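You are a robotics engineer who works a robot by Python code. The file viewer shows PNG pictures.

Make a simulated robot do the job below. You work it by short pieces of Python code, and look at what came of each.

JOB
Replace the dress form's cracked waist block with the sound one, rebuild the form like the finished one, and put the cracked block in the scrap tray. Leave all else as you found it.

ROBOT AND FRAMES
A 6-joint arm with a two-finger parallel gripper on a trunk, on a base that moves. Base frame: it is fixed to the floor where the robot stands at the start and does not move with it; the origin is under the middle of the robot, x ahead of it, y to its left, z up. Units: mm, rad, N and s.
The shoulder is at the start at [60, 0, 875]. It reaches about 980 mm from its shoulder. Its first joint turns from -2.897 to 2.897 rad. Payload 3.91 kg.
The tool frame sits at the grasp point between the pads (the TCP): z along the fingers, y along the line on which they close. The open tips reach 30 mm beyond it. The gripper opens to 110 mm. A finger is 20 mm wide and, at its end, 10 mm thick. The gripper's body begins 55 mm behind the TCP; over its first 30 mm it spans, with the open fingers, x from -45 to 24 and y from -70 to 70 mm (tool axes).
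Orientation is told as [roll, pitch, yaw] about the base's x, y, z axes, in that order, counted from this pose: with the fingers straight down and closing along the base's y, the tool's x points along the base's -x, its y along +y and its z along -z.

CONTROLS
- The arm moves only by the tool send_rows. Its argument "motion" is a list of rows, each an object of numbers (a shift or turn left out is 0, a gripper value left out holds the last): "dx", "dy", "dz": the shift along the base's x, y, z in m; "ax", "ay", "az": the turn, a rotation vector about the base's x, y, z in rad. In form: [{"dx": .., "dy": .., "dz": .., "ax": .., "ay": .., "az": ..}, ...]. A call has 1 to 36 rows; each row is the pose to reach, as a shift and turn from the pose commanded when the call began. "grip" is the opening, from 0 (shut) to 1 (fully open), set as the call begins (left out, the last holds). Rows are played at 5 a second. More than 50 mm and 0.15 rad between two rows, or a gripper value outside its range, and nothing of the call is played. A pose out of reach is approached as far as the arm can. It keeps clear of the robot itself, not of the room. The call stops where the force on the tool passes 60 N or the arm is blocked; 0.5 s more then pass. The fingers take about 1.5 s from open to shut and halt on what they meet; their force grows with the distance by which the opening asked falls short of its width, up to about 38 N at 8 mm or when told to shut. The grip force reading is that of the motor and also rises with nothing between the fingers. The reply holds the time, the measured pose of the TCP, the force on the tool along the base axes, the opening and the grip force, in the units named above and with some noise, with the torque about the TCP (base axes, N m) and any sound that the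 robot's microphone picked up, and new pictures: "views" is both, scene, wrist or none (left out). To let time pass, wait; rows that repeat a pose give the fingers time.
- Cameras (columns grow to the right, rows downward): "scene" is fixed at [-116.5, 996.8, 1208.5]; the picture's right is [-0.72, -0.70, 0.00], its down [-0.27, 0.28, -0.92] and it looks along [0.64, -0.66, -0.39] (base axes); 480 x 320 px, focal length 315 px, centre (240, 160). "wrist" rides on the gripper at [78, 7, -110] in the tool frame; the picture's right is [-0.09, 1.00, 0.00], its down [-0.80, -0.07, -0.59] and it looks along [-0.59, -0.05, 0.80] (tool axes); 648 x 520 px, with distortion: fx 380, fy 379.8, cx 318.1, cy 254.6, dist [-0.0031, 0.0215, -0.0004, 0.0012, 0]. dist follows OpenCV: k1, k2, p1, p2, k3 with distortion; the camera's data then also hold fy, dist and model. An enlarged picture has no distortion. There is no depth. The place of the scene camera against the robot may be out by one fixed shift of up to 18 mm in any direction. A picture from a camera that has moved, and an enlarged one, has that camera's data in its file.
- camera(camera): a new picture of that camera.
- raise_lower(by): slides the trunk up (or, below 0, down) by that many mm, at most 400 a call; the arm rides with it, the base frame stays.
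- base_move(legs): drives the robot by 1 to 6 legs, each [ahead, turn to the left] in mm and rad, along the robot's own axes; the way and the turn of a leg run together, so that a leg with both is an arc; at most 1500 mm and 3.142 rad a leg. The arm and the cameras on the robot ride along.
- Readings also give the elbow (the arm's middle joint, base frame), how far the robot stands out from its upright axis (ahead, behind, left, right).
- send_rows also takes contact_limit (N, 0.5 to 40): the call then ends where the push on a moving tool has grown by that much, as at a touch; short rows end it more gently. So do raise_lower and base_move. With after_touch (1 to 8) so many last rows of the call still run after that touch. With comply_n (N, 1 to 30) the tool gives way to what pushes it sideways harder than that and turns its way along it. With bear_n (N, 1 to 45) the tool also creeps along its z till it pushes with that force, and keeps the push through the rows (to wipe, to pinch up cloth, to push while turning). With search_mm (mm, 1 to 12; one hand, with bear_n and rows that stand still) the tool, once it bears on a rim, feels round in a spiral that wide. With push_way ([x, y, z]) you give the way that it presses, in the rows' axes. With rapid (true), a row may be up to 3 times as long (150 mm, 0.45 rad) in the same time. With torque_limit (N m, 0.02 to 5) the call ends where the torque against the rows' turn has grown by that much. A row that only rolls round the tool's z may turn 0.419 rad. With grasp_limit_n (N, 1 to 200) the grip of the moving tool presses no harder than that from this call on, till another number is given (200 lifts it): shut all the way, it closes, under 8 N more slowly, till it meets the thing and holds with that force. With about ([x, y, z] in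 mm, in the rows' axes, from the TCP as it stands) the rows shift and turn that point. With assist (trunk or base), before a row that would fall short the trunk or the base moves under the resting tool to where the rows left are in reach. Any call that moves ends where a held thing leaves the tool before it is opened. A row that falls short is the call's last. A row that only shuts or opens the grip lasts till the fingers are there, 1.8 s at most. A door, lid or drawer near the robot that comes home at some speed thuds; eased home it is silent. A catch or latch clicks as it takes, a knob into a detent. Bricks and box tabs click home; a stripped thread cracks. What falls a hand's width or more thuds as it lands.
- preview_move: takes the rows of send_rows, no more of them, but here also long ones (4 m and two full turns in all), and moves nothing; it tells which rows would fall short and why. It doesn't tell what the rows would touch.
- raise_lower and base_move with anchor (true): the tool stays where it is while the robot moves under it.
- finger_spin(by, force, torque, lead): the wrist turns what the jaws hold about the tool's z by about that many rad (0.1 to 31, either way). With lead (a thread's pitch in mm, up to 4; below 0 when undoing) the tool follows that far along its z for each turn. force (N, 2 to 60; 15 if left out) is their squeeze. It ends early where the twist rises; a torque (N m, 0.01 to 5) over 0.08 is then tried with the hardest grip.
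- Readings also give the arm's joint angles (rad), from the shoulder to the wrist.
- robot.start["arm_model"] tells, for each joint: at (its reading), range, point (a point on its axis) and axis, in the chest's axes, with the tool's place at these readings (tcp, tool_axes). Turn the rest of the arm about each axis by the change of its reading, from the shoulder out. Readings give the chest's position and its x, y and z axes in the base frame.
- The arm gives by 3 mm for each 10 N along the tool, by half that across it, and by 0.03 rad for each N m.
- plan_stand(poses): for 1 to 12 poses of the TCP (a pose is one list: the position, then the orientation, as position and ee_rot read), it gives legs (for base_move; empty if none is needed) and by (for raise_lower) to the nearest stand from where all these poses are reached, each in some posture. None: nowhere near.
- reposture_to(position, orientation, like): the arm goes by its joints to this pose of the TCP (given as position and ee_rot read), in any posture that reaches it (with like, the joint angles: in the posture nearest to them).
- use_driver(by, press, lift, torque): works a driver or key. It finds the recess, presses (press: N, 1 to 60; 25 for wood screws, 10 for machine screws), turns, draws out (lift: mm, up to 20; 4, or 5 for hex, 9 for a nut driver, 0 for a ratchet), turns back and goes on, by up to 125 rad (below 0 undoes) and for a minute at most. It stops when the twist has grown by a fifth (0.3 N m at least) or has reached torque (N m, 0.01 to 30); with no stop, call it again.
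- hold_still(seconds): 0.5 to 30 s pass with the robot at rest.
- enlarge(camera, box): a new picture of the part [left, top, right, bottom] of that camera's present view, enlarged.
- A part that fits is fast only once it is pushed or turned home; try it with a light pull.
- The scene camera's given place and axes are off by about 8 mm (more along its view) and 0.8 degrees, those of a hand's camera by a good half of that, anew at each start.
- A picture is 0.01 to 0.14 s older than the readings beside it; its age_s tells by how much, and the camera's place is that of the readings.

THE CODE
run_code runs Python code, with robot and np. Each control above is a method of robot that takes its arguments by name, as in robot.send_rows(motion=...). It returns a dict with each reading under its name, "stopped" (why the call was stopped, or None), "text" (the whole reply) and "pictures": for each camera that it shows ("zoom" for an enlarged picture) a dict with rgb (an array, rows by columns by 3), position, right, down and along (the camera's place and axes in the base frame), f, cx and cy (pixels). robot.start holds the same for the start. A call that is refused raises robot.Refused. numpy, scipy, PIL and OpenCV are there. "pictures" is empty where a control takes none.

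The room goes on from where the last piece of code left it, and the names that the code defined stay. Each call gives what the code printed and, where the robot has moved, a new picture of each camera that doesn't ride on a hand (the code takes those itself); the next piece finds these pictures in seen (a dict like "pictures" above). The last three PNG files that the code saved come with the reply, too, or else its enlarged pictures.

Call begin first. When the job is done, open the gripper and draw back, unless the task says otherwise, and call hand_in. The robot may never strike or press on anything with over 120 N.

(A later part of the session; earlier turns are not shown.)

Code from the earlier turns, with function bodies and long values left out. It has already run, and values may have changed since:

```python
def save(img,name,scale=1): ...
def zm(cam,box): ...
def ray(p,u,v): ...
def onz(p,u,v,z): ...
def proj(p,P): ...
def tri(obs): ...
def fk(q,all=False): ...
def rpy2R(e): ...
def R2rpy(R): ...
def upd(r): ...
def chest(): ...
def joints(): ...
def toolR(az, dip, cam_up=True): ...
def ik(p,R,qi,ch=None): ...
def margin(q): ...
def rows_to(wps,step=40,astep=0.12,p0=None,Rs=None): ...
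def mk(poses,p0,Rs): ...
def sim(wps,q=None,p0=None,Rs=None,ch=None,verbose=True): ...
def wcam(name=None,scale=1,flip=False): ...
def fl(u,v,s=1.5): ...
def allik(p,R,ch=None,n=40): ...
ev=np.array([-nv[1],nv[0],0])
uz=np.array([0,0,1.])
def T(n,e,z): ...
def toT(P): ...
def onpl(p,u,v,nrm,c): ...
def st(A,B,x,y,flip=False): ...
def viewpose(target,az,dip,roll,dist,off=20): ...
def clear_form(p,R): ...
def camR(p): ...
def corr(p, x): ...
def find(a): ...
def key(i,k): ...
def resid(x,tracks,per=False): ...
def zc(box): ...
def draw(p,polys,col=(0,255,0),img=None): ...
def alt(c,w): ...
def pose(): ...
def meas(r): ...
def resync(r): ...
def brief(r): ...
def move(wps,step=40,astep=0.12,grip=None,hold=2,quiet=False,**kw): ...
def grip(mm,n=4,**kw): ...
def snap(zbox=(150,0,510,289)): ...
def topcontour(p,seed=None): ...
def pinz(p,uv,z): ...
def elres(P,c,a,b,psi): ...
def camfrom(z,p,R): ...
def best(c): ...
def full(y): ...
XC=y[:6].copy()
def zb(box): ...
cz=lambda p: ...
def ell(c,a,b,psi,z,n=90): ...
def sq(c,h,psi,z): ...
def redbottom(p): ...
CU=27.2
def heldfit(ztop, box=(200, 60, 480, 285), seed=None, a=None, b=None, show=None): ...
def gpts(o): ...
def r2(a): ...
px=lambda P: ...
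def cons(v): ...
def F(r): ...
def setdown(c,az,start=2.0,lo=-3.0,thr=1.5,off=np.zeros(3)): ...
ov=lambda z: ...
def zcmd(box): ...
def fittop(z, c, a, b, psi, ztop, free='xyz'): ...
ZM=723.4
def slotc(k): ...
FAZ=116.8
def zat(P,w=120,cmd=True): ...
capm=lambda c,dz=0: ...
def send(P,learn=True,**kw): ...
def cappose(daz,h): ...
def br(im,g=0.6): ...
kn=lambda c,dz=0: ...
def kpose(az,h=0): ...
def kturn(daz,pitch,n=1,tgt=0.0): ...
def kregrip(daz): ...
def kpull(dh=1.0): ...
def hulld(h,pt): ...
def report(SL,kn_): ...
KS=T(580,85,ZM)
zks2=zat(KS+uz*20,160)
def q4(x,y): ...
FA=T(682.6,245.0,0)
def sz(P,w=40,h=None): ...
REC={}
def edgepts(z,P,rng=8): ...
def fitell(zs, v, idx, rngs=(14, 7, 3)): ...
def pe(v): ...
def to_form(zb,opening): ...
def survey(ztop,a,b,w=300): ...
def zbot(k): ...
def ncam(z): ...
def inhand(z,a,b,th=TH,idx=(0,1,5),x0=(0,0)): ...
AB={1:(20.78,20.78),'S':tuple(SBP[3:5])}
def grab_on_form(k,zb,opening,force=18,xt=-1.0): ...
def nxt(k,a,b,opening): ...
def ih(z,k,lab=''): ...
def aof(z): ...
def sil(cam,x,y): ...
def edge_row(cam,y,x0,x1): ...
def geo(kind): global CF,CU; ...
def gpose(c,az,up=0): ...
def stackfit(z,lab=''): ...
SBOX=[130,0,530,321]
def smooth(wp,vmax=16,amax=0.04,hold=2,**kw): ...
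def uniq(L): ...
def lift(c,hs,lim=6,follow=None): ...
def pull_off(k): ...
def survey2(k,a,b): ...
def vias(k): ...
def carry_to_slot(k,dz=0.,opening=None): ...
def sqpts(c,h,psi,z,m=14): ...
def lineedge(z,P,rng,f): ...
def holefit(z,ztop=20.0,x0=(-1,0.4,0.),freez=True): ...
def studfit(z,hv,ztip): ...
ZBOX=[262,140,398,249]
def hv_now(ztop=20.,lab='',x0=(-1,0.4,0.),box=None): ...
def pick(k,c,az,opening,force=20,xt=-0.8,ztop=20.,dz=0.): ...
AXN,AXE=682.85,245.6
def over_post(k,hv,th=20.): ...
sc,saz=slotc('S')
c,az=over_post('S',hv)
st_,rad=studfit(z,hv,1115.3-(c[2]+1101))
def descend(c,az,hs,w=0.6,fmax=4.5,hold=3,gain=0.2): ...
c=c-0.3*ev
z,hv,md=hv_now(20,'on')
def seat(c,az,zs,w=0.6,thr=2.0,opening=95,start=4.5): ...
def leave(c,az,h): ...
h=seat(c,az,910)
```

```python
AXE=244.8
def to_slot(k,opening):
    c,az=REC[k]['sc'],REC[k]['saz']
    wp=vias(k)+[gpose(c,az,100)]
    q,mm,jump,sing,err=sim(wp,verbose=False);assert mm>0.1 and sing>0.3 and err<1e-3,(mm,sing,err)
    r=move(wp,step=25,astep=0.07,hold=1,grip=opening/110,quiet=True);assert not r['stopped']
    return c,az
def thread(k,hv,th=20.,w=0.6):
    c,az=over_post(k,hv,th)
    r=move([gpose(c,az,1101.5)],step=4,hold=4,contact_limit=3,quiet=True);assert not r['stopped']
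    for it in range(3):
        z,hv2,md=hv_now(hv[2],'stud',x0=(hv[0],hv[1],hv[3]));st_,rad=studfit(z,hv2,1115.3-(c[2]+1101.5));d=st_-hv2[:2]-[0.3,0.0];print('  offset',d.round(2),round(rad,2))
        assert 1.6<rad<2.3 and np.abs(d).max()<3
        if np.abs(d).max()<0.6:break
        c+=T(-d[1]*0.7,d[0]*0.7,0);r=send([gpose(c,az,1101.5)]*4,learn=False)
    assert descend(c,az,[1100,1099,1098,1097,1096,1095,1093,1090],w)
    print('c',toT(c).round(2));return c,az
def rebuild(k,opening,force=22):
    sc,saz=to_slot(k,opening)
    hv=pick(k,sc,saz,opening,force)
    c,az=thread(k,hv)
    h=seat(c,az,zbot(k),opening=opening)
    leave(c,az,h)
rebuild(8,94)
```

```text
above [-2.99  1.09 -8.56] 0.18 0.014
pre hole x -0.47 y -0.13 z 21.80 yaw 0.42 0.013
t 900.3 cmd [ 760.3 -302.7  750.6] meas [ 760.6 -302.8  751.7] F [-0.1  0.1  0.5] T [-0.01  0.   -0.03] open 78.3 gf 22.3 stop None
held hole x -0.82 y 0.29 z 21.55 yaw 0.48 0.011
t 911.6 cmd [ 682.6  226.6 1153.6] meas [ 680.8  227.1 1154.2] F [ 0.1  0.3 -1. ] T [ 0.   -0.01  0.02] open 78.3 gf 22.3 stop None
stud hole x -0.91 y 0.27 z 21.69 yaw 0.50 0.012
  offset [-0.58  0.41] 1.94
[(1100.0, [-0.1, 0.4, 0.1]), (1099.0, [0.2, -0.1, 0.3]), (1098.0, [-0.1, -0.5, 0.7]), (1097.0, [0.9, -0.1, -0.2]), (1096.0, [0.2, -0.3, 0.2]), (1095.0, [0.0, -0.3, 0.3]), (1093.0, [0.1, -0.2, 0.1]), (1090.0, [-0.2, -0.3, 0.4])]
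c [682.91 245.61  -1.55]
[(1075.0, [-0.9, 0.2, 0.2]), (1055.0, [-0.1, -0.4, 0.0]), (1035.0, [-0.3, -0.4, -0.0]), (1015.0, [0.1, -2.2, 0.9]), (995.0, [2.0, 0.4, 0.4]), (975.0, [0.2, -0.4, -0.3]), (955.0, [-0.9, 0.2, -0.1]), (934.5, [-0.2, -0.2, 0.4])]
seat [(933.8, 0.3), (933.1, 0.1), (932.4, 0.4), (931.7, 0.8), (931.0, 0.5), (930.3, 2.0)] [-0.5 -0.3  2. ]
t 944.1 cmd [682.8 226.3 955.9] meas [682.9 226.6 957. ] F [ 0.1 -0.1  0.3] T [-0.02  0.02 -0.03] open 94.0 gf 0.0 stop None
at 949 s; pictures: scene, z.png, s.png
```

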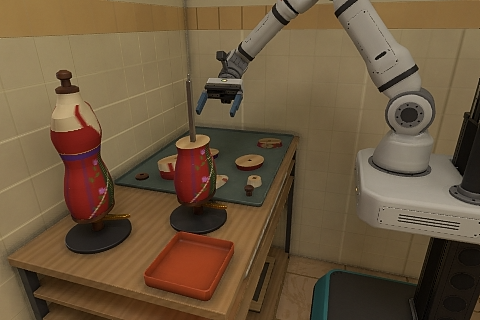

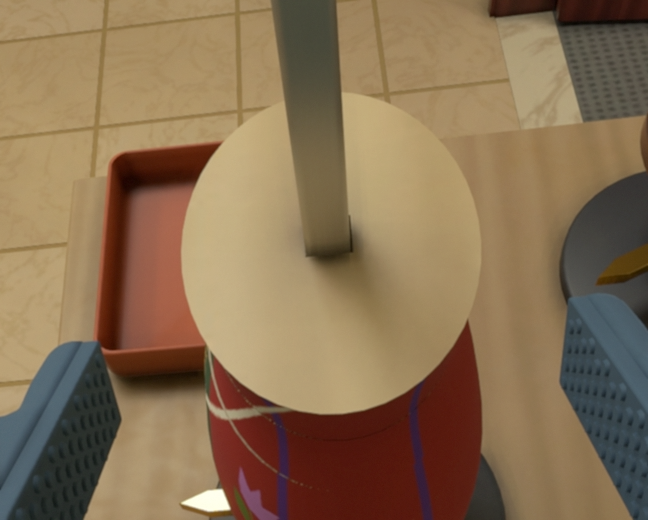

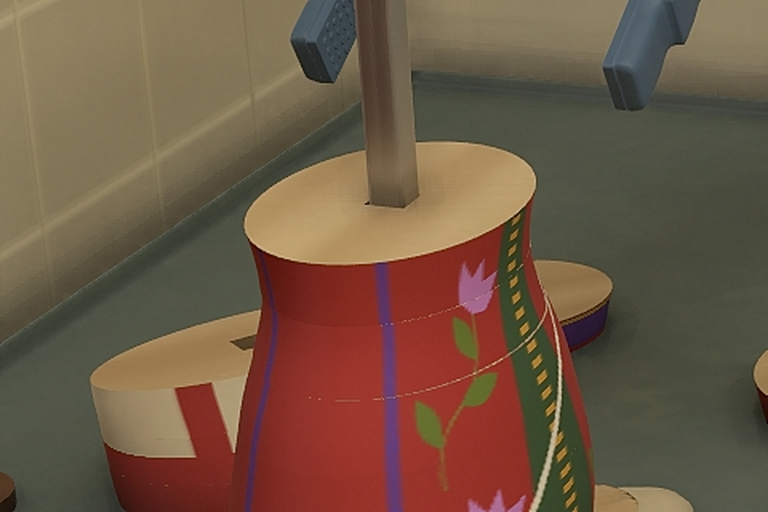

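```python
rebuild(7,103)
```

```text
above [-1.47  0.53 -8.64] -0.17 0.024
pre hole x -1.48 y -0.38 z 21.43 yaw 0.01 0.01
pre hole x -0.99 y 0.68 z 21.60 yaw -0.16 0.018
t 960.0 cmd [ 821.1 -174.7  750.6] meas [ 821.2 -174.3  752.2] F [-0.   0.3  0.8] T [-0.02  0.01  0.  ] open 87.2 gf 21.5 stop None
held hole x -0.84 y 0.33 z 21.25 yaw -0.21 0.025
t 970.3 cmd [ 682.8  226.6 1153.9] meas [ 681.3  226.5 1153.7] F [ 0.1  0.3 -0.9] T [-0.02  0.01 -0.05] open 87.2 gf 21.4 stop None
stud hole x -1.24 y 0.26 z 21.88 yaw 0.15 0.011
  offset [ 0.93 -0.14] 1.95
stud hole x -1.26 y 0.26 z 21.91 yaw 0.13 0.01
  offset [ 0.14 -0.25] 1.95
[(1100.0, [-0.3, 0.2, -0.2]), (1099.0, [0.0, 0.4, -0.2]), (1098.0, [0.3, -0.5, 0.0]), (1097.0, [0.0, -0.2, -0.1]), (1096.0, [0.2, -2.2, 0.7]), (1095.0, [0.4, -0.2, -0.1]), (1093.0, [0.4, 0.2, 0.1]), (1090.0, [0.4, -0.2, -0.1])]
c [682.89 245.84  -1.25]
[(1075.0, [-0.0, 0.3, 0.1]), (1055.0, [-0.2, -0.2, -0.1]), (1035.0, [-0.8, -0.3, 0.1]), (1015.0, [-0.0, -1.8, 0.7]), (995.0, [0.3, 1.1, -0.1]), (975.0, [-0.2, -0.0, -0.2]), (954.5, [-0.3, 0.1, -0.1])]
seat [(953.8, -0.1), (953.1, -0.3), (952.4, -0.5), (951.7, -0.2), (951.0, -0.5), (950.3, 3.1)] [-0.5  0.4  3.1]
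t 1002.2 cmd [682.9 226.6 976.2] meas [682.5 227.  976. ] F [-0.3 -0.   0.3] T [0.01 0.   0.  ] open 103.5 gf 0.2 stop None
at 1007 s; pictures: scene, z.png, s.png
```

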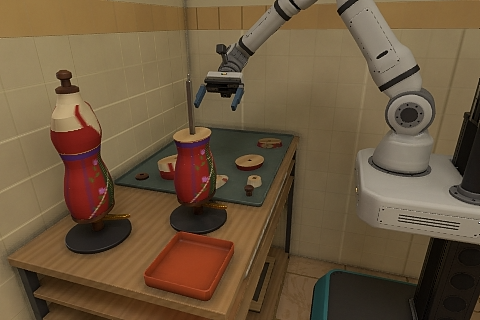

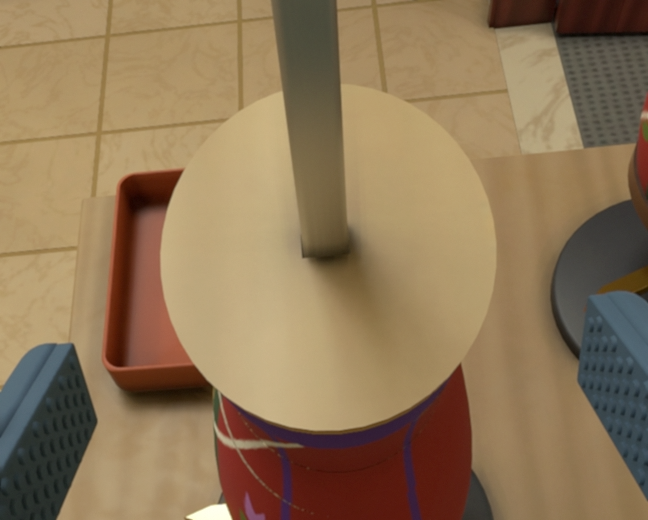

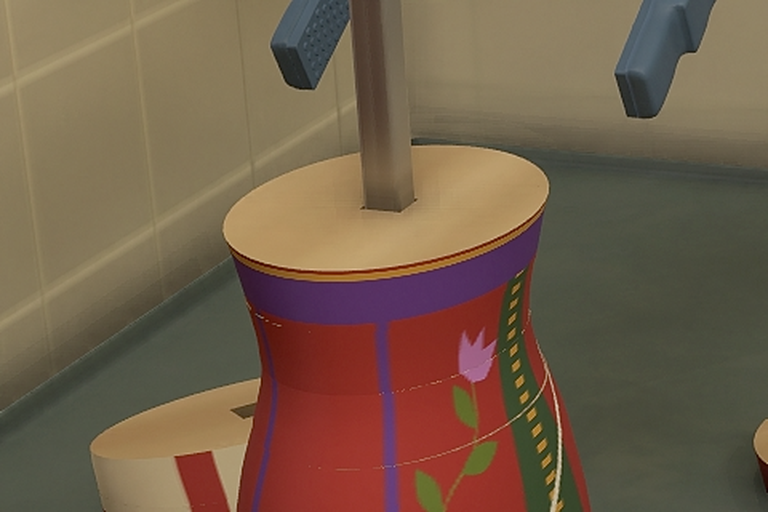

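```python
AXE=244.7
rebuild(6,110)
```

```text
above [-1.47 -0.15 -7.92] 0.14 0.016
pre hole x -0.98 y 0.56 z 22.21 yaw 0.28 0.014
t 1016.2 cmd [ 633.2 -153.5  750.6] meas [ 632.5 -153.9  750.6] F [-0.1  0.1 -0.1] T [-0.02  0.04  0.03] open 97.9 gf 20.0 stop None
held hole x -0.77 y 0.27 z 22.76 yaw 0.24 0.015
t 1026.5 cmd [ 682.6  226.5 1152.4] meas [ 683.8  227.1 1152.6] F [ 0.2  0.3 -0.7] T [-0.03 -0.03  0.03] open 97.9 gf 20.3 stop None
stud hole x -0.88 y 0.27 z 22.91 yaw 0.26 0.01
  offset [0.94 0.3 ] 1.98
stud hole x -0.84 y 0.27 z 22.85 yaw 0.30 0.012
  offset [-0.28 -0.89] 1.97
stud hole x -0.83 y 0.27 z 22.84 yaw 0.28 0.012
  offset [ 1.06 -0.17] 1.94
[(1100.0, [0.2, -0.1, 0.3]), (1099.0, [0.0, -0.7, 0.7]), (1098.0, [-0.1, -0.2, -0.1]), (1097.0, [0.1, -0.2, -0.4]), (1096.0, [-0.6, -0.5, -0.1]), (1095.0, [-0.5, -0.2, -0.1]), (1093.0, [0.2, -2.6, 0.2]), (1090.0, [-0.2, -0.6, 0.1])]
c [683.29 246.17  -2.76]
[(1075.0, [-0.8, -0.2, -0.4]), (1055.0, [-1.4, -0.2, 0.0]), (1035.0, [0.1, -2.4, -0.0]), (1015.0, [0.2, -0.1, -0.7]), (995.0, [0.1, 0.1, -0.1]), (974.5, [1.6, 0.4, 0.0])]
seat [(973.8, 0.1), (973.1, 0.0), (972.4, -0.0), (971.7, -0.2), (971.0, 0.4), (970.3, 3.5)] [-0.6 -0.1  3.5]
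t 1058.4 cmd [683.1 226.7 994.7] meas [683.  226.2 994.9] F [-0.2  0.   0.5] T [-0.   -0.01  0.03] open 110.1 gf 0.1 stop None
at 1063 s; pictures: scene, z.png, s.png
```

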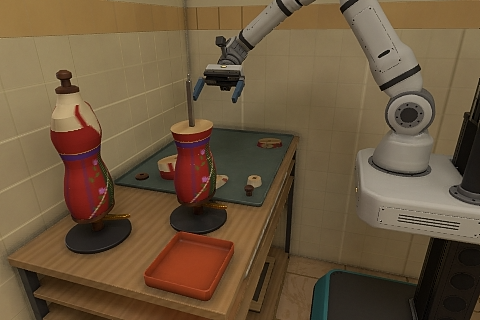

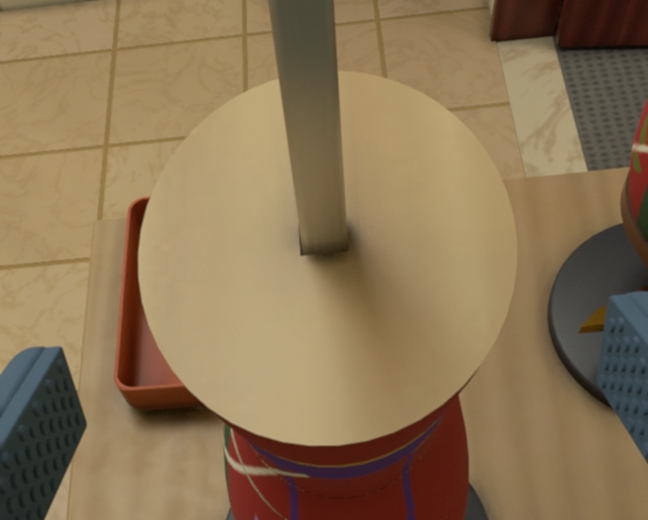

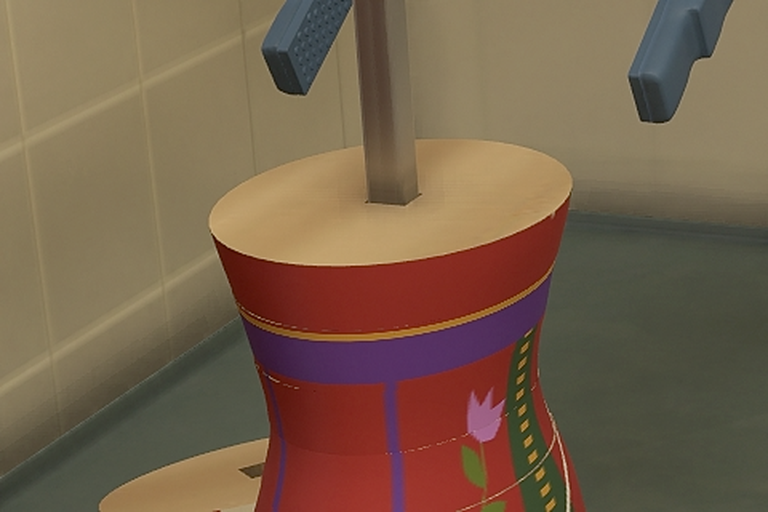

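```python
geo('stack')
def stackfit2(z,lab='',x0=(0,0.8,61.)):
    v,md,n_=fitell([ncam(z)],[x0[0],x0[1],x0[2],*AB[3],0.],[0,1,5],rngs=(25,12))
    v,md,n_=fitell([ncam(z)],v,[0,1,2,5],rngs=(6,3,3));print(lab,'x %.2f y %.2f z %.2f yaw %.2f'%(v[0],v[1],v[2],np.degrees(v[5])),round(md,2),n_);return v
for nm in('pre','grip','z_in','z_stud','z_free','rel'): v=stackfit2(REC[5][nm],nm)
VREF=stackfit2(REC[5]['z_free'],'ref')
hv,md=holefit(REC[5]['z_free'],62,(0,0.9,0));print(hv.round(3),md)
sc,saz=REC[5]['sc'],REC[5]['saz'];fz=np.array([np.cos(np.radians(saz)),np.sin(np.radians(saz)),0]);lz=np.cross(uz,fz)
wp=[gpose(T(740,0,950),100),gpose(sc-45*fz,saz,110),gpose(sc-45*fz,saz,20)];sim(wp)
r=move(wp,step=18,astep=0.06,hold=4,grip=1.0)
z=zcmd(SBOX);v=stackfit2(z,'near',(45,0.8,41))
save(br(draw(ncam(z),[ell(v[:2],*v[3:],v[2])]),.85),'z.png',1.3)
```

```text
pre x -0.26 y -0.14 z 62.33 yaw -0.27 0.06 212
grip x 0.12 y 0.29 z 62.50 yaw -0.42 0.06 210
z_in x -0.06 y 0.28 z 62.61 yaw -0.40 0.08 222
z_stud x -0.05 y 0.29 z 62.60 yaw -0.40 0.08 222
z_free x 0.06 y 0.29 z 62.52 yaw -0.41 0.07 222
rel x 0.31 y 0.45 z 62.51 yaw -0.24 0.05 224
ref x 0.06 y 0.29 z 62.52 yaw -0.41 0.07 222
[ 0.491  0.474 62.141 -0.005] 0.022552627434976102
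q [0.36 1.15 0.   1.45 1.62 1.18 0.57] margin 0.61 jump 0.08 sing 1.17 err 0.000
t 1068.0 cmd [830.6 -54.5 770.2] meas [828.8 -55.2 770.4] F [-0.3 -0.1 -0.2] T [0.01 0.03 0.  ] open 110.1 gf 0.0 stop None
near x 46.22 y -0.23 z 41.63 yaw -0.49 0.1 235
at 1068 s; pictures: scene, z.png
```

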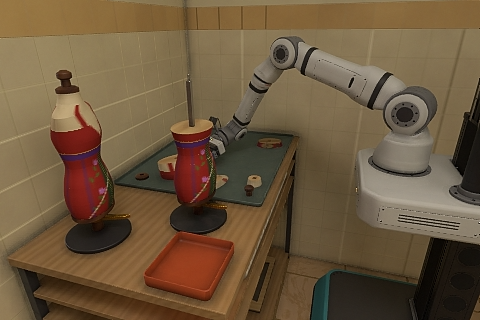

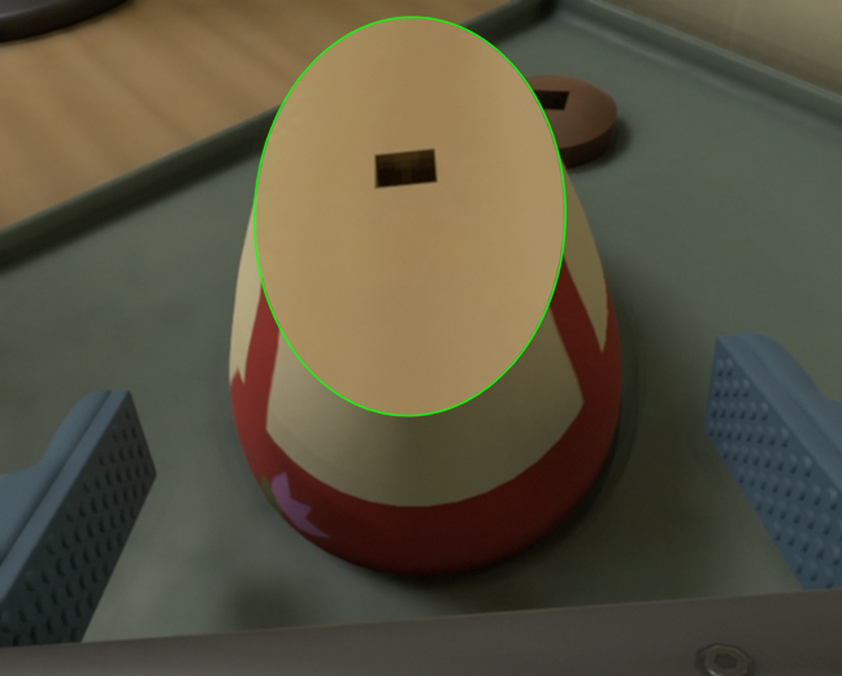

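```python
c=sc+fz*(v[0]-45-0.3)+lz*(v[1]-0.3)
r=move([gpose(c-14*fz,saz,6),gpose(c,saz,0.3)],step=4,hold=4,contact_limit=2.5);assert not r['stopped']
for it in range(2):
    v=stackfit2(zcmd(SBOX),'pre')
    if abs(v[0]-0.2)<0.9 and abs(v[1]-0.3)<0.45:break
    c=c+0.8*(fz*(v[0]-0.2)+lz*(v[1]-0.3));r=send([gpose(c,saz,0.3)]*4,learn=False);brief(r)
r=grip(0,8,grasp_limit_n=32);brief(r)
r=smooth([gpose(c,saz,10)],vmax=3);brief(r)
v=stackfit2(zcmd(SBOX),'held')
r=upd(robot.hold_still(seconds=4));z=zcmd(SBOX);v=stackfit2(z,'4 s')
save(br(np.hstack([REC[5]['z_free']['rgb'],z['rgb']]),.85),'z.png')
```

```text
t 1071.6 cmd [857.3 -17.1 750.5] meas [857.3 -17.3 750.7] F [-0.   0.1  0.1] T [-0.02  0.04 -0.01] open 110.1 gf 0.1 stop None
pre x -0.62 y 0.92 z 60.78 yaw -0.50 0.08 236
t 1072.5 cmd [856.5 -17.4 750.5] meas [856.3 -17.6 750.5] F [ 0.2 -0.1  0.5] T [-0.02  0.01 -0.02] open 110.1 gf 0.2 stop None
pre x 0.03 y 0.48 z 61.07 yaw -0.49 0.1 237
t 1075.3 cmd [856.5 -17.4 750.5] meas [856.  -17.3 750. ] F [ 0.1  0.1 -0.1] T [-0.04  0.06 -0.03] open 97.4 gf 30.0 stop None
t 1077.4 cmd [856.5 -17.4 760.2] meas [856.1 -17.3 760.9] F [-0.3 -0.2 -2.4] T [-0.04  0.01 -0.01] open 97.4 gf 29.9 stop None
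held x 0.89 y 0.20 z 61.17 yaw -0.49 0.07 234
4 s x 0.96 y 0.21 z 61.11 yaw -0.50 0.07 235
at 1081 s; pictures: scene, z.png
```

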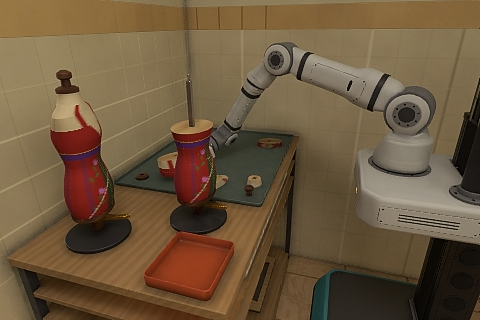

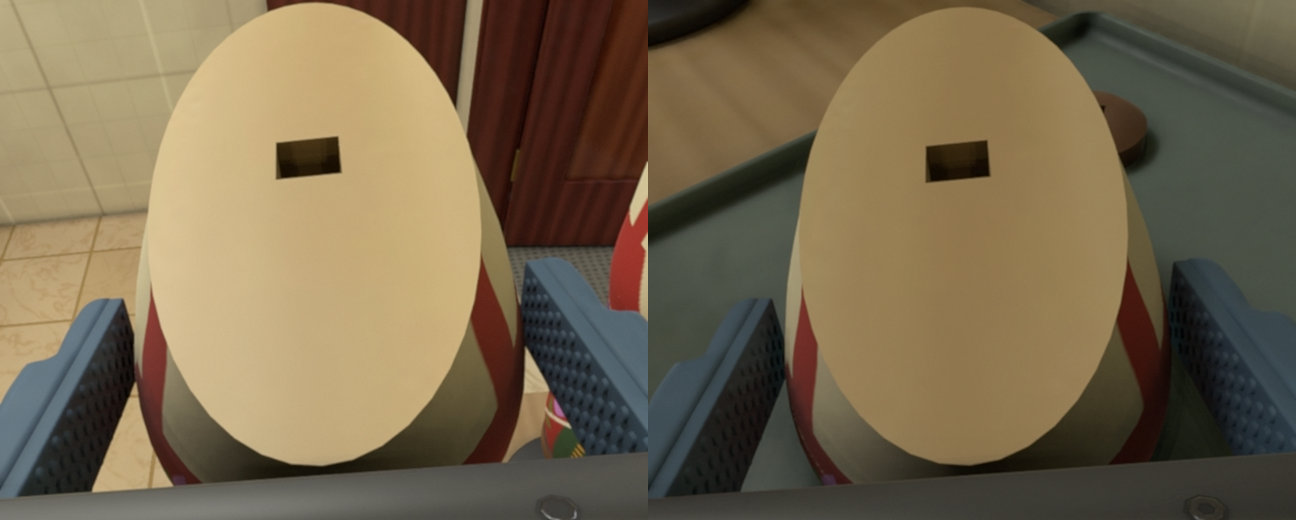

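```python
cz0=-(v[2]-60.5)
c5=T(682.4-0.1,244.4,cz0);az5=FAZ+0.2
wp=[gpose(c,saz,200),gpose(T(700,80,1130),FAZ),gpose(c5,az5,1130)]
sim(wp)
for w_ in wp:
    r=smooth([w_],hold=3);brief(r);assert not r['stopped'];v=stackfit2(zcmd(SBOX))
assert abs(v[0]-1)<1.2 and abs(v[1]-0.25)<0.6
r=move([gpose(c5,az5,1118)],step=4,hold=4,contact_limit=3)
s1=sz(FA+uz*1125,80)
r=move([gpose(c5,az5,1102)],step=3,hold=4,contact_limit=3)
s2=sz(FA+uz*1115,80)
save(br(np.hstack([s1['rgb'],s2['rgb']]),.75),'s.png',1.5)
```

```text
q [-0.05  0.38  0.    1.68  1.31  1.39  1.11] margin 0.36 jump 0.08 sing 1.13 err 0.000
t 1086.3 cmd [856.5 -17.4 950.2] meas [855.9 -17.6 951.1] F [-0.1  0.1 -2.3] T [-0.06  0.04  0.03] open 97.4 gf 29.6 stop None
 x 1.12 y 0.23 z 60.92 yaw -0.47 0.06 237
t 1092.8 cmd [ 700.    52.5 1156.8] meas [ 699.4   52.4 1157.6] F [ 0.1 -0.  -2.5] T [-0.09 -0.01 -0.04] open 97.4 gf 29.4 stop None
 x 1.09 y 0.14 z 61.08 yaw -0.63 0.04 235
t 1097.3 cmd [ 682.4  216.9 1156.2] meas [ 683.   216.6 1157.1] F [ 0.  -0.1 -2. ] T [-0.05  0.03  0.  ] open 97.4 gf 29.3 stop None
 x 1.16 y 0.14 z 61.04 yaw -0.63 0.04 237
t 1098.9 cmd [ 682.4  216.9 1144.2] meas [ 682.7  217.3 1144.2] F [ 0.3  0.2 -2.8] T [-0.08 -0.   -0.01] open 97.4 gf 29.4 stop None
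t 1101.1 cmd [ 682.4  216.9 1128.2] meas [ 682.5  217.3 1130.2] F [-0.2 -0.  -2.3] T [-0.09  0.    0.02] open 97.4 gf 29.3 stop None
at 1101 s; pictures: scene, s.png
```

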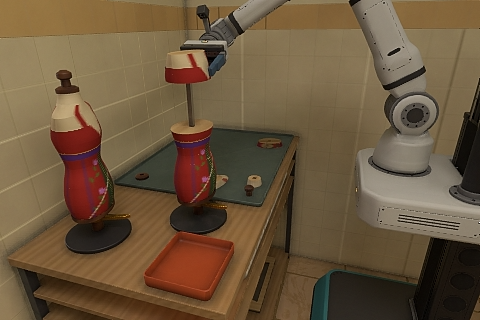

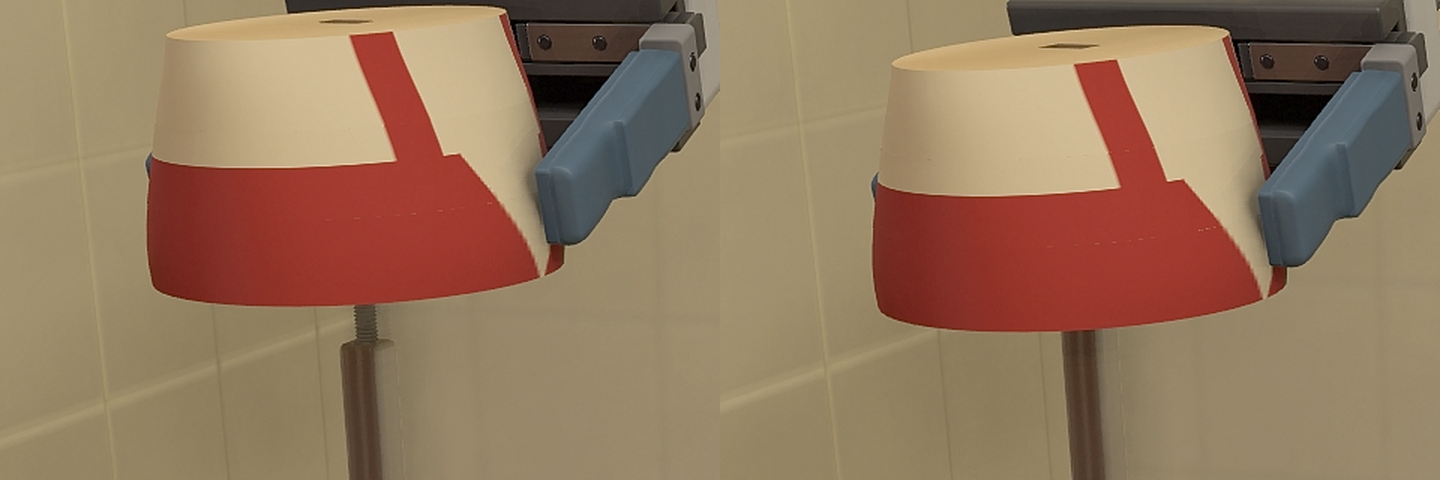

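```python
ok=descend(c5,az5,[1100.5,1099.5,1098.5,1097.5,1096.5,1095.5,1094,1092,1088,1082],w=2.4)
v=stackfit2(zcmd(SBOX),'a')
if ok:
    ok=descend(c5,az5,[1080,1078.5,1077,1075.5,1074,1071],w=2.4);v=stackfit2(zcmd(SBOX),'b');ok=ok and v[2]<62
if ok:
    ok=descend(c5,az5,[1066,1061,1059,1057.5,1056,1054,1051],w=2.4);v=stackfit2(zcmd(SBOX),'c')
print(ok,toT(c5))
save(br(sz(FA+uz*1080,90)['rgb'],.75),'s.png',1.6);save(br(zcmd(SBOX)['rgb'],.85),'z.png')
```

```text
[(1100.5, [0.0, -0.4, 0.1]), (1099.5, [0.2, -0.0, 0.2]), (1098.5, [0.0, -0.2, -0.1]), (1097.5, [0.0, 0.2, 0.3]), (1096.5, [0.1, 0.2, 0.1]), (1095.5, [0.7, -0.2, -0.3]), (1094.0, [1.9, 0.1, 0.6]), (1092.0, [1.8, 0.3, 0.5]), (1088.0, [2.5, 0.2, 0.3]), (1082.0, [1.0, -0.1, 0.4])]
a x 1.45 y 0.16 z 60.85 yaw -0.62 0.05 235
[(1080.0, [-0.1, 0.4, -0.1]), (1078.5, [-0.1, 0.3, 0.1]), (1077.0, [-0.8, -0.3, 0.3]), (1075.5, [-0.9, -0.5, 0.2]), (1074.0, [-1.0, -0.3, 0.3]), (1071.0, [0.1, -0.3, 0.2])]
b x 1.51 y 0.29 z 60.80 yaw -0.58 0.06 235
[(1066.0, [-0.2, -0.3, -0.2]), (1061.0, [0.0, -0.3, -0.0]), (1059.0, [0.3, -0.4, -0.1]), (1057.5, [-0.1, -0.3, -0.1]), (1056.0, [0.1, -0.6, 0.3]), (1054.0, [-1.0, -0.7, 0.0]), (1051.0, [-0.2, 0.1, 0.0])]
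c x 1.60 y 0.29 z 60.73 yaw -0.56 0.07 235
True [683.13104008 244.2087609   -0.60857426]
at 1125 s; pictures: scene, s.png, z.png
```

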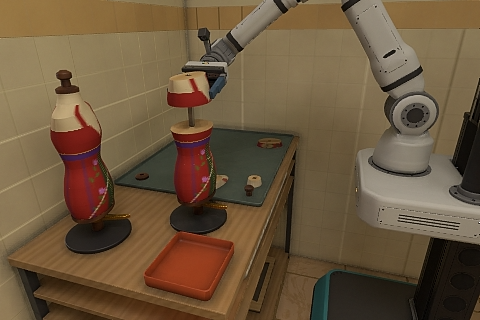

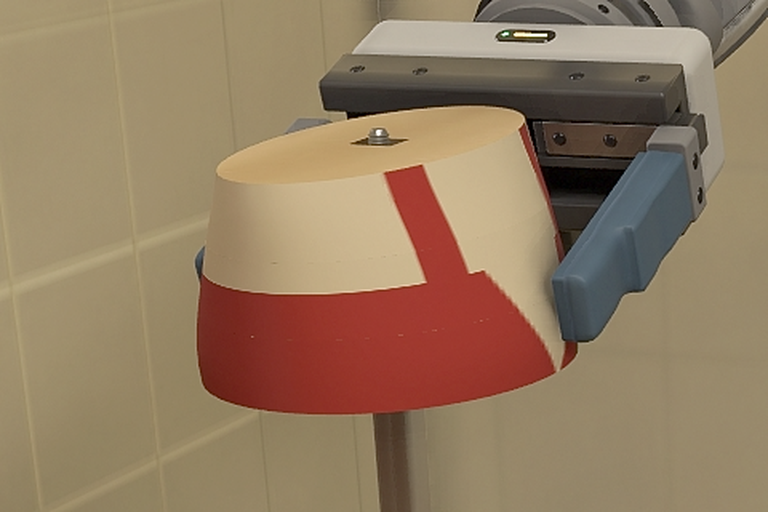

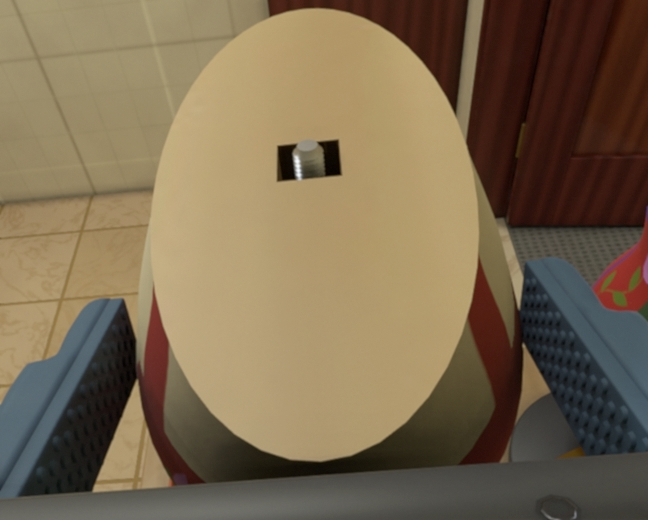

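```python
h=seat(c5,az5,990,w=2.4,thr=3.6,opening=110)
v=stackfit2(zcmd(SBOX),'released')
r=move([gpose(c5-15*ev,az5,h+4)],step=4,hold=0,quiet=True,contact_limit=3);assert not r['stopped']
r=move([gpose(c5-80*ev,az5,h+30)],step=10,hold=3,quiet=True);assert not r['stopped']
save(br(zat(FA+uz*1030,330)['rgb'],.85),'z.png');save(br(sz(FA+uz*990,130)['rgb'],.8),'s.png',1.8)
r=move([gpose(T(683,80,1050),FAZ)],step=20,hold=1,quiet=True)
geo('block')
```

```text
[(1036.0, [0.1, -0.2, 0.1]), (1016.0, [0.7, 0.1, 0.2]), (994.5, [0.0, 0.1, -0.2])]
seat [(993.8, 0.0), (993.1, -0.2), (992.4, -0.3), (991.7, 0.2), (991.0, -0.1), (990.3, 0.7), (989.6, 0.2), (988.9, 0.9), (988.2, 0.6), (987.5, 2.6), (986.8, 5.8)] [-0.4 -0.4  5.8]
t 1142.7 cmd [ 683.2  216.7 1013. ] meas [ 682.8  216.2 1014.5] F [-0.   0.1 -0.2] T [-0.01 -0.02  0.05] open 110.1 gf 0.0 stop None
released x 1.80 y 0.30 z 60.87 yaw -0.49 0.07 215
at 1148 s; pictures: scene, z.png, s.png
```

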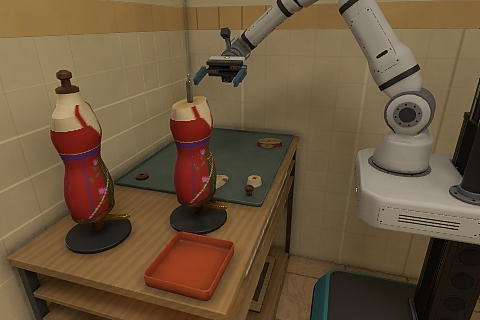

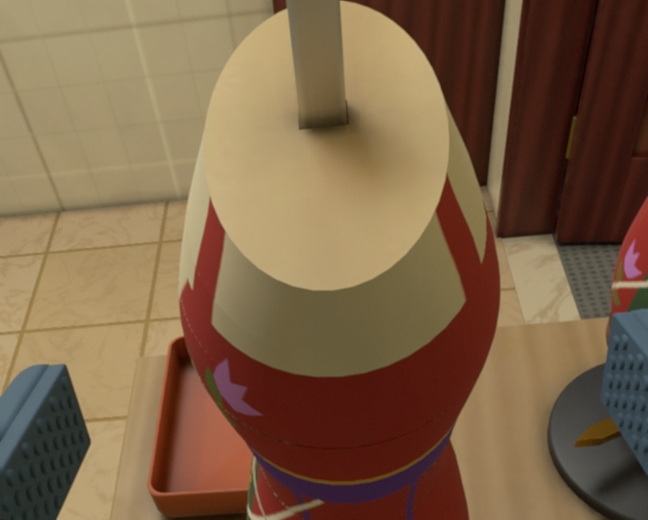

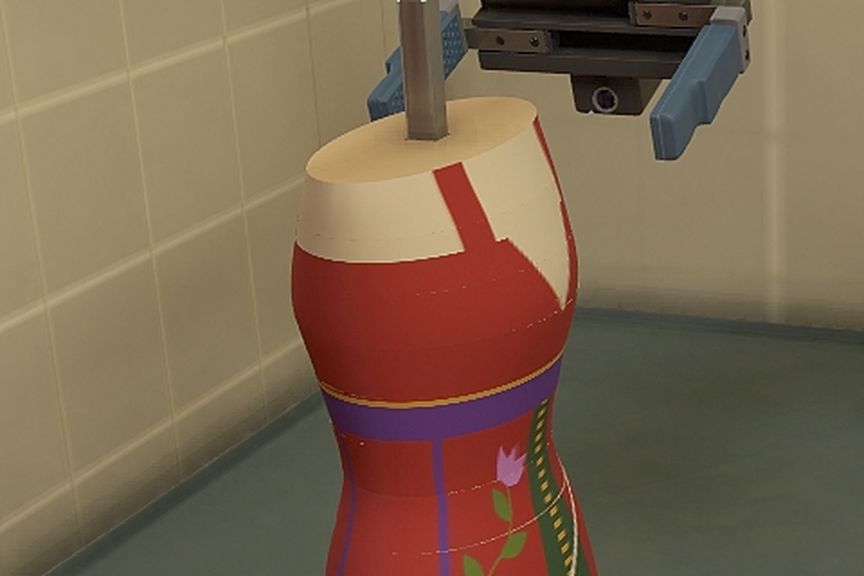

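```python
rebuild(2,78,force=20)
```

```text
above [ 0.23  1.07 -8.75] -0.03 0.016
pre hole x -1.76 y -0.59 z 21.35 yaw 0.04 0.017
pre hole x -0.98 y 0.12 z 21.61 yaw 0.08 0.015
t 1157.9 cmd [709.7  27.  750.6] meas [709.7  27.2 751.2] F [-0.1 -0.   0.4] T [-0.02 -0.01  0.03] open 57.6 gf 18.5 stop None
held hole x -1.08 y 0.20 z 20.95 yaw 0.09 0.017
t 1168.4 cmd [ 682.6  226.8 1154.3] meas [ 683.2  227.5 1155.4] F [-0.2  0.6 -0.5] T [-0.01 -0.02  0.  ] open 57.6 gf 18.1 stop None
stud hole x -1.20 y 0.19 z 21.06 yaw 0.10 0.009
  offset [-0.76  0.38] 1.95
stud hole x -1.16 y 0.19 z 21.00 yaw 0.11 0.013
  offset [ 0.54 -0.11] 1.95
[(1100.0, [-0.2, -0.1, 0.4]), (1099.0, [0.3, 0.1, -0.2]), (1098.0, [0.1, -0.2, -0.1]), (1097.0, [-0.0, 1.0, 0.3]), (1096.0, [0.3, 0.8, 0.4]), (1095.0, [-0.3, 0.1, 0.2]), (1093.0, [0.3, -0.9, 0.4]), (1090.0, [0.2, 0.1, 0.6])]
c [682.47 245.45  -0.95]
[(1075.0, [0.1, 0.3, 0.3]), (1054.5, [0.5, 0.5, 0.2])]
seat [(1053.8, 0.4), (1053.1, 0.3), (1052.4, 0.4), (1051.7, 0.3), (1051.0, 1.1), (1050.3, 2.8)] [1.2 0.7 2.8]
t 1191.2 cmd [ 682.4  226.5 1076.6] meas [ 683.2  226.6 1077.2] F [ 0.1 -0.   0.3] T [-0.02 -0.04  0.02] open 78.6 gf 0.0 stop None
at 1196 s; pictures: scene, z.png, s.png
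```

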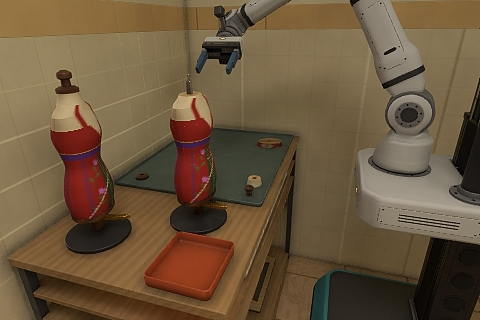

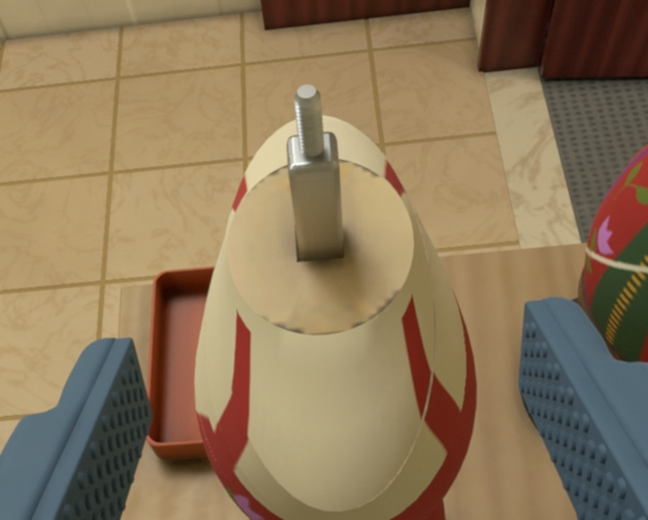

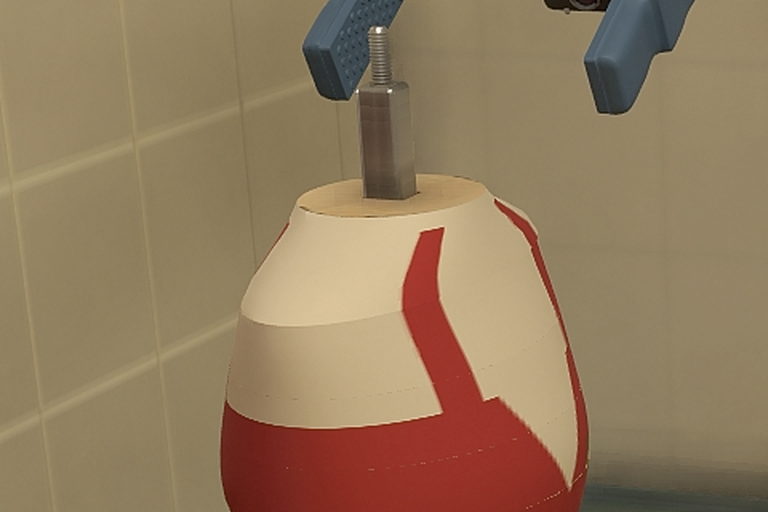

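```python
rebuild(1,64,force=18)
```

```text
above [ 0.2   1.66 -8.33] -0.4 0.015
pre hole x -1.30 y 0.30 z 21.70 yaw 0.12 0.014
t 1205.6 cmd [584.6 -13.1 750.6] meas [583.8 -12.5 750.9] F [-0.  -0.   0.7] T [0.05 0.02 0.03] open 46.5 gf 15.2 stop None
held hole x -1.82 y 0.24 z 21.76 yaw 0.11 0.017
t 1215.6 cmd [ 682.6  227.5 1153.4] meas [ 682.3  226.8 1153.8] F [-0.1  0.1 -0.2] T [-0.01 -0.03  0.  ] open 46.4 gf 19.1 stop None
stud hole x -1.89 y 0.24 z 21.81 yaw 0.15 0.015
  offset [ 0.91 -0.69] 1.95
stud hole x -1.92 y 0.24 z 21.86 yaw 0.15 0.012
  offset [0.73 0.54] 1.99
stud hole x -1.95 y 0.24 z 21.90 yaw 0.13 0.014
  offset [-0.47 -0.68] 1.94
[(1100.0, [0.0, -0.2, 0.5]), (1099.0, [0.4, 0.1, 0.6]), (1098.0, [0.2, -0.2, 0.4]), (1097.0, [0.2, 0.3, 0.3]), (1096.0, [0.5, -0.3, 0.6]), (1095.0, [0.1, 0.0, 0.3]), (1093.0, [0.0, 0.1, 0.6]), (1090.0, [-0.3, 0.4, 0.4])]
c [683.25 247.35  -1.76]
[(1074.5, [-0.1, -2.3, 1.3])]
seat [(1073.8, 0.5), (1073.1, 0.5), (1072.4, 0.8), (1071.7, 0.9), (1071.0, 2.2)] [-0.3  0.1  2.2]
t 1236.6 cmd [ 683.2  227.9 1096.4] meas [ 684.   227.6 1095.5] F [-0.1  0.1  0.3] T [-0.03  0.01  0.01] open 63.5 gf 0.0 stop None
at 1241 s; pictures: scene, z.png, s.png
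```

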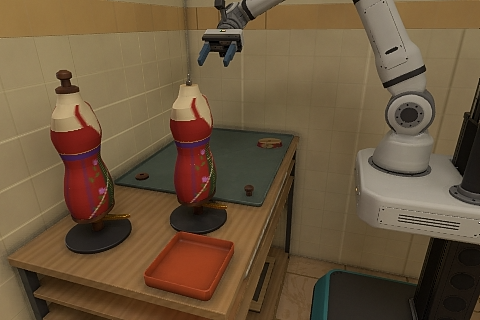

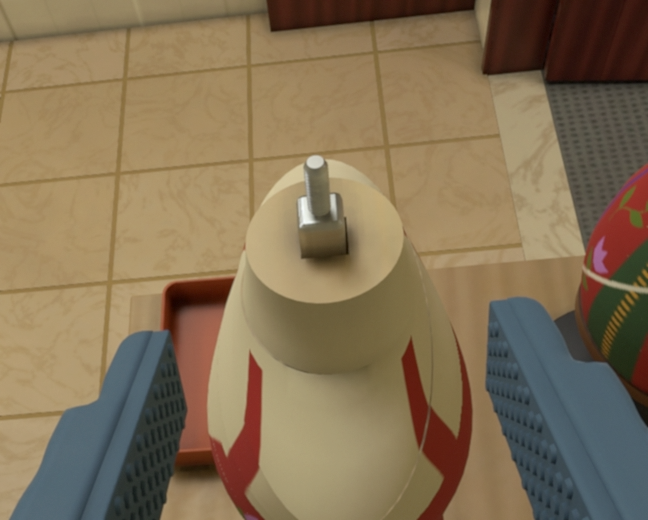

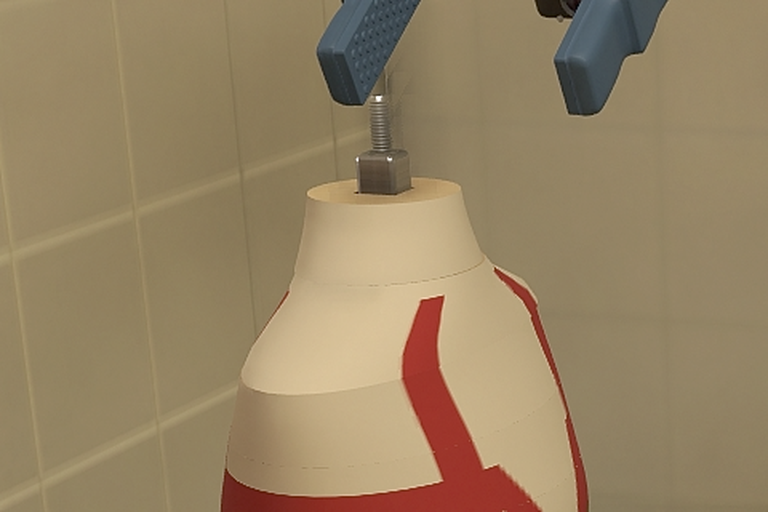

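```python
sc,saz=to_slot('cap',60)
r=move([gpose(sc,saz,30)],step=15,hold=4)
z=zcmd([230,170,430,330]);hv,md=holefit(z,14.5-30);print(hv.round(3),md)
save(br(draw(ncam(z),[sq(hv[:2],6.27,hv[3],hv[2])]),.7),'z.png')
hv,md=holefit(REC['cap']['held0'],14.5);print(hv.round(3),md)
```

```text
t 1246.7 cmd [962.1  60.3 778.8] meas [962.7  60.8 778.7] F [ 0.2  0.1 -0. ] T [0.03 0.02 0.  ] open 59.5 gf 0.2 stop None
[ -0.591   1.109 -14.105   0.002] 0.025519441919030328
[-0.295  0.317 14.168 -0.004] 0.010795768556043583
at 1247 s; pictures: scene, z.png
```

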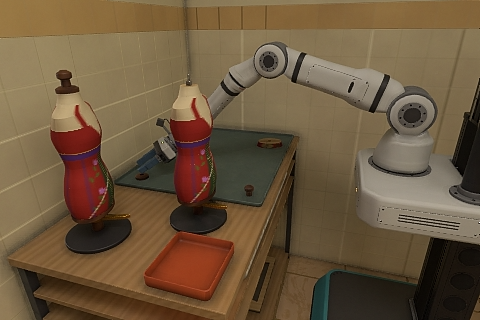

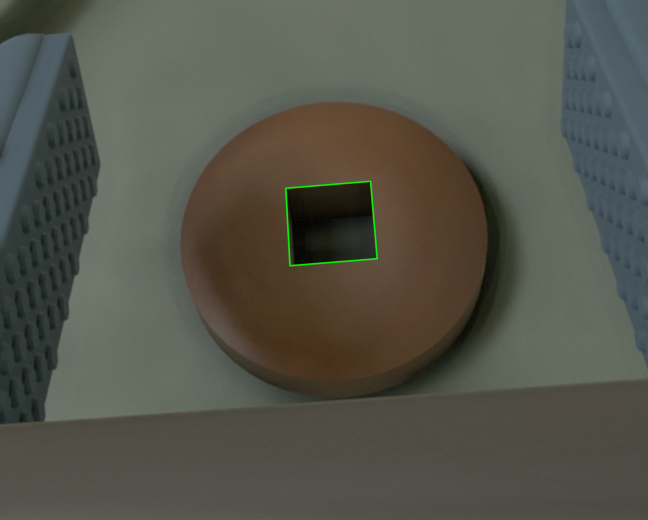

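```python
hv=pick('cap',sc,saz,60,18,xt=-0.6,ztop=15.)
c,az=over_post('cap',hv,12.)
r=move([gpose(c,az,1101.5)],step=4,hold=4,contact_limit=3,quiet=True);assert not r['stopped']
for it in range(3):
    z,hv2,md=hv_now(hv[2],'stud',x0=(hv[0],hv[1],hv[3]));st_,rad=studfit(z,hv2,1115.3-(c[2]+1101.5));d=st_-hv2[:2]-[0.3,0.0];print('  offset',d.round(2),round(rad,2))
    save(br(z['rgb'],.7),'z0.png')
    assert 1.6<rad<2.3 and np.abs(d).max()<3
    if np.abs(d).max()<0.7:break
    c+=T(-d[1]*0.5,d[0]*0.5,0);r=send([gpose(c,az,1101.5)]*4,learn=False)
assert descend(c,az,[1100,1099,1098,1097,1096,1095],w=0.1)
h=seat(c,az,1090,w=0.1,opening=60,start=4)
leave(c,az,h)
```

```text
above [ -0.62   1.1  -14.11] 0.06 0.033
pre hole x -0.35 y -0.44 z 16.46 yaw 0.13 0.019
pre hole x -0.45 y -0.46 z 16.55 yaw 0.23 0.016
pre hole x -1.15 y 0.97 z 16.85 yaw 0.18 0.017
t 1254.6 cmd [962.7  59.9 748.8] meas [962.5  60.7 749.7] F [-0.1 -0.3  0.5] T [ 0.    0.   -0.01] open 44.5 gf 18.7 stop None
held hole x -0.35 y 0.38 z 15.55 yaw -0.05 0.03
t 1264.8 cmd [ 682.8  226.  1151.7] meas [ 683.4  225.9 1151.8] F [-0.2  0.1  0.2] T [ 0.   -0.01  0.01] open 44.5 gf 18.6 stop None
stud hole x -0.60 y 0.31 z 15.97 yaw 0.20 0.012
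  offset [ 0.9  -1.39] 1.97
stud hole x -0.58 y 0.31 z 15.94 yaw 0.17 0.012
  offset [ 0.51 -0.13] 1.97
[(1100.0, [0.1, -0.1, -0.1]), (1099.0, [0.0, -0.4, -0.0]), (1098.0, [0.3, -2.4, 0.6]), (1097.0, [-0.0, -0.3, -0.0]), (1096.0, [0.1, 0.3, -0.0]), (1095.0, [-0.0, -0.2, 0.2])]
[(1094.0, [-0.2, 0.1, -0.0])]
seat [(1093.3, -0.2), (1092.6, -0.2), (1091.9, -0.0), (1091.2, 0.6), (1090.5, 3.2)] [0.8 0.4 3.2]
t 1281.2 cmd [ 683.6  226.  1114.2] meas [ 683.   226.  1113.3] F [0.1 0.5 0.7] T [ 0.05 -0.   -0.02] open 59.6 gf 0.1 stop None
at 1286 s; pictures: scene, z0.png, z.png, s.png
```

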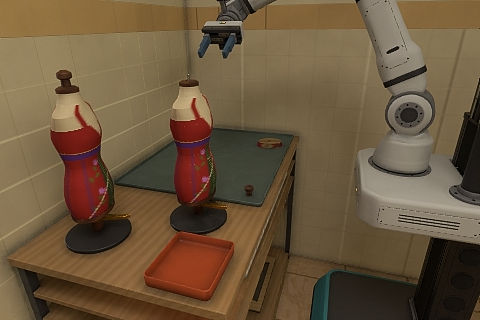

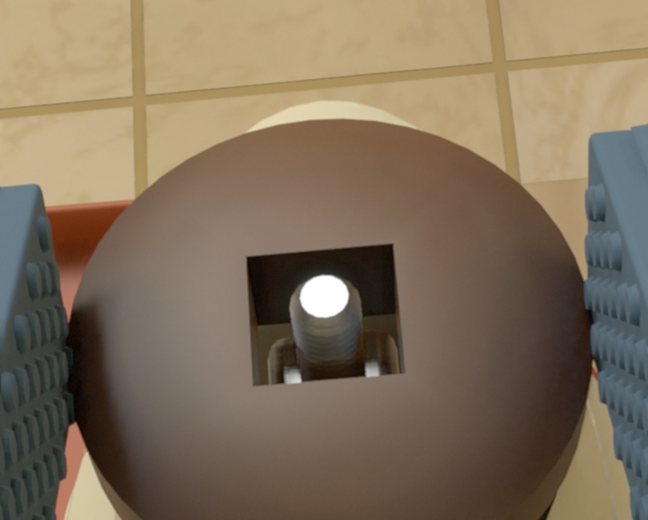

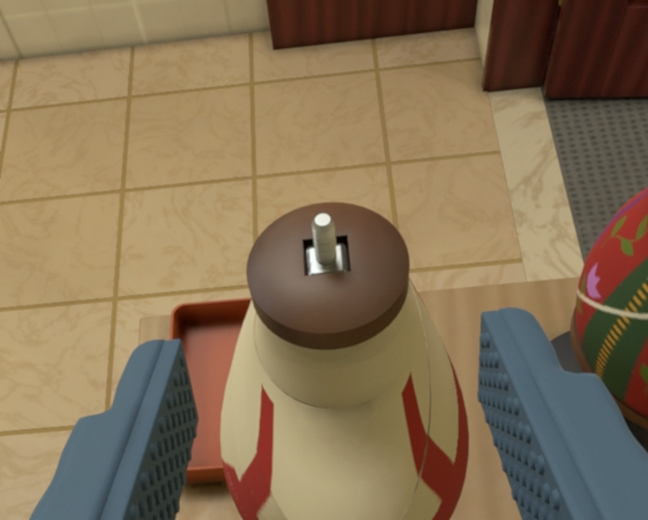

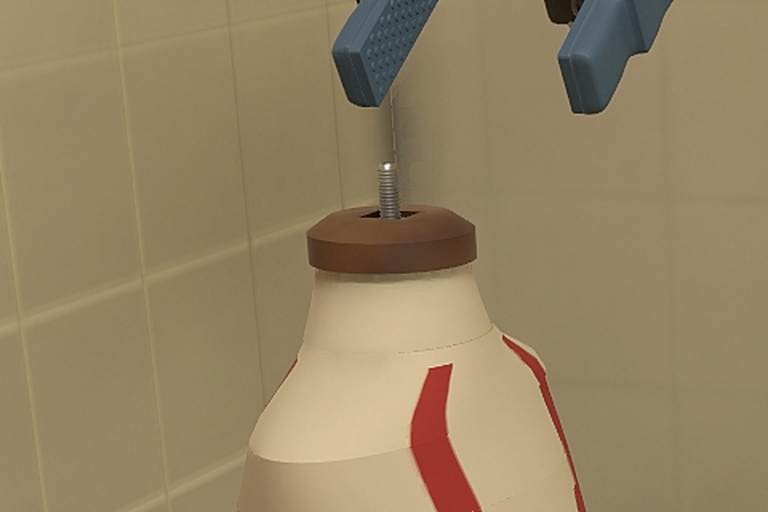

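```python
wp=[(T(640,20,1150),toolR(150,80)),(T(600,20,1000),toolR(230,90)),(KS+uz*130,toolR(273,90)),(KS+uz*75,toolR(273,90))]
sim(wp);r=move(wp,step=30,astep=0.1,hold=4,grip=48/110)
def knobfit(z,tcp_above_bottom):
    # tool frame picture of the knob: fit the outline of the head (two rings of the twelve-sided head)
    cam=corr(camfrom(z,np.array([0,0,tcp_above_bottom]),toolR(0,90)),XC);return cam
z=zat(KS+uz*20,160)
def kmodel(c,az,zb):
    out=[]
    for r_,h in[(15.2,18.5),(15.2,27.5)]:
        t=np.radians(az+15+30*np.arange(13));out.append(np.stack([c[0]+r_*np.cos(t),c[1]+r_*np.sin(t),np.full(13,zb+h)],1))
    return out+[ell(c,10,10,0,zb)]
save(np.hstack([br(draw(zks2,kmodel(KS,273,ZM)),.7),br(draw(z,kmodel(KS,273,ZM)),.7)]),'z.png')
```

```text
q [-0.2   0.56  0.    2.15  0.    0.43 -0.95] margin 0.41 jump 0.11 sing 0.43 err 0.000
t 1294.2 cmd [580.   85.  798.4] meas [577.4  84.  797.9] F [0.1 0.1 0.3] T [-0.   -0.02  0.04] open 48.0 gf 0.0 stop None
at 1294 s; pictures: scene, z.png
```

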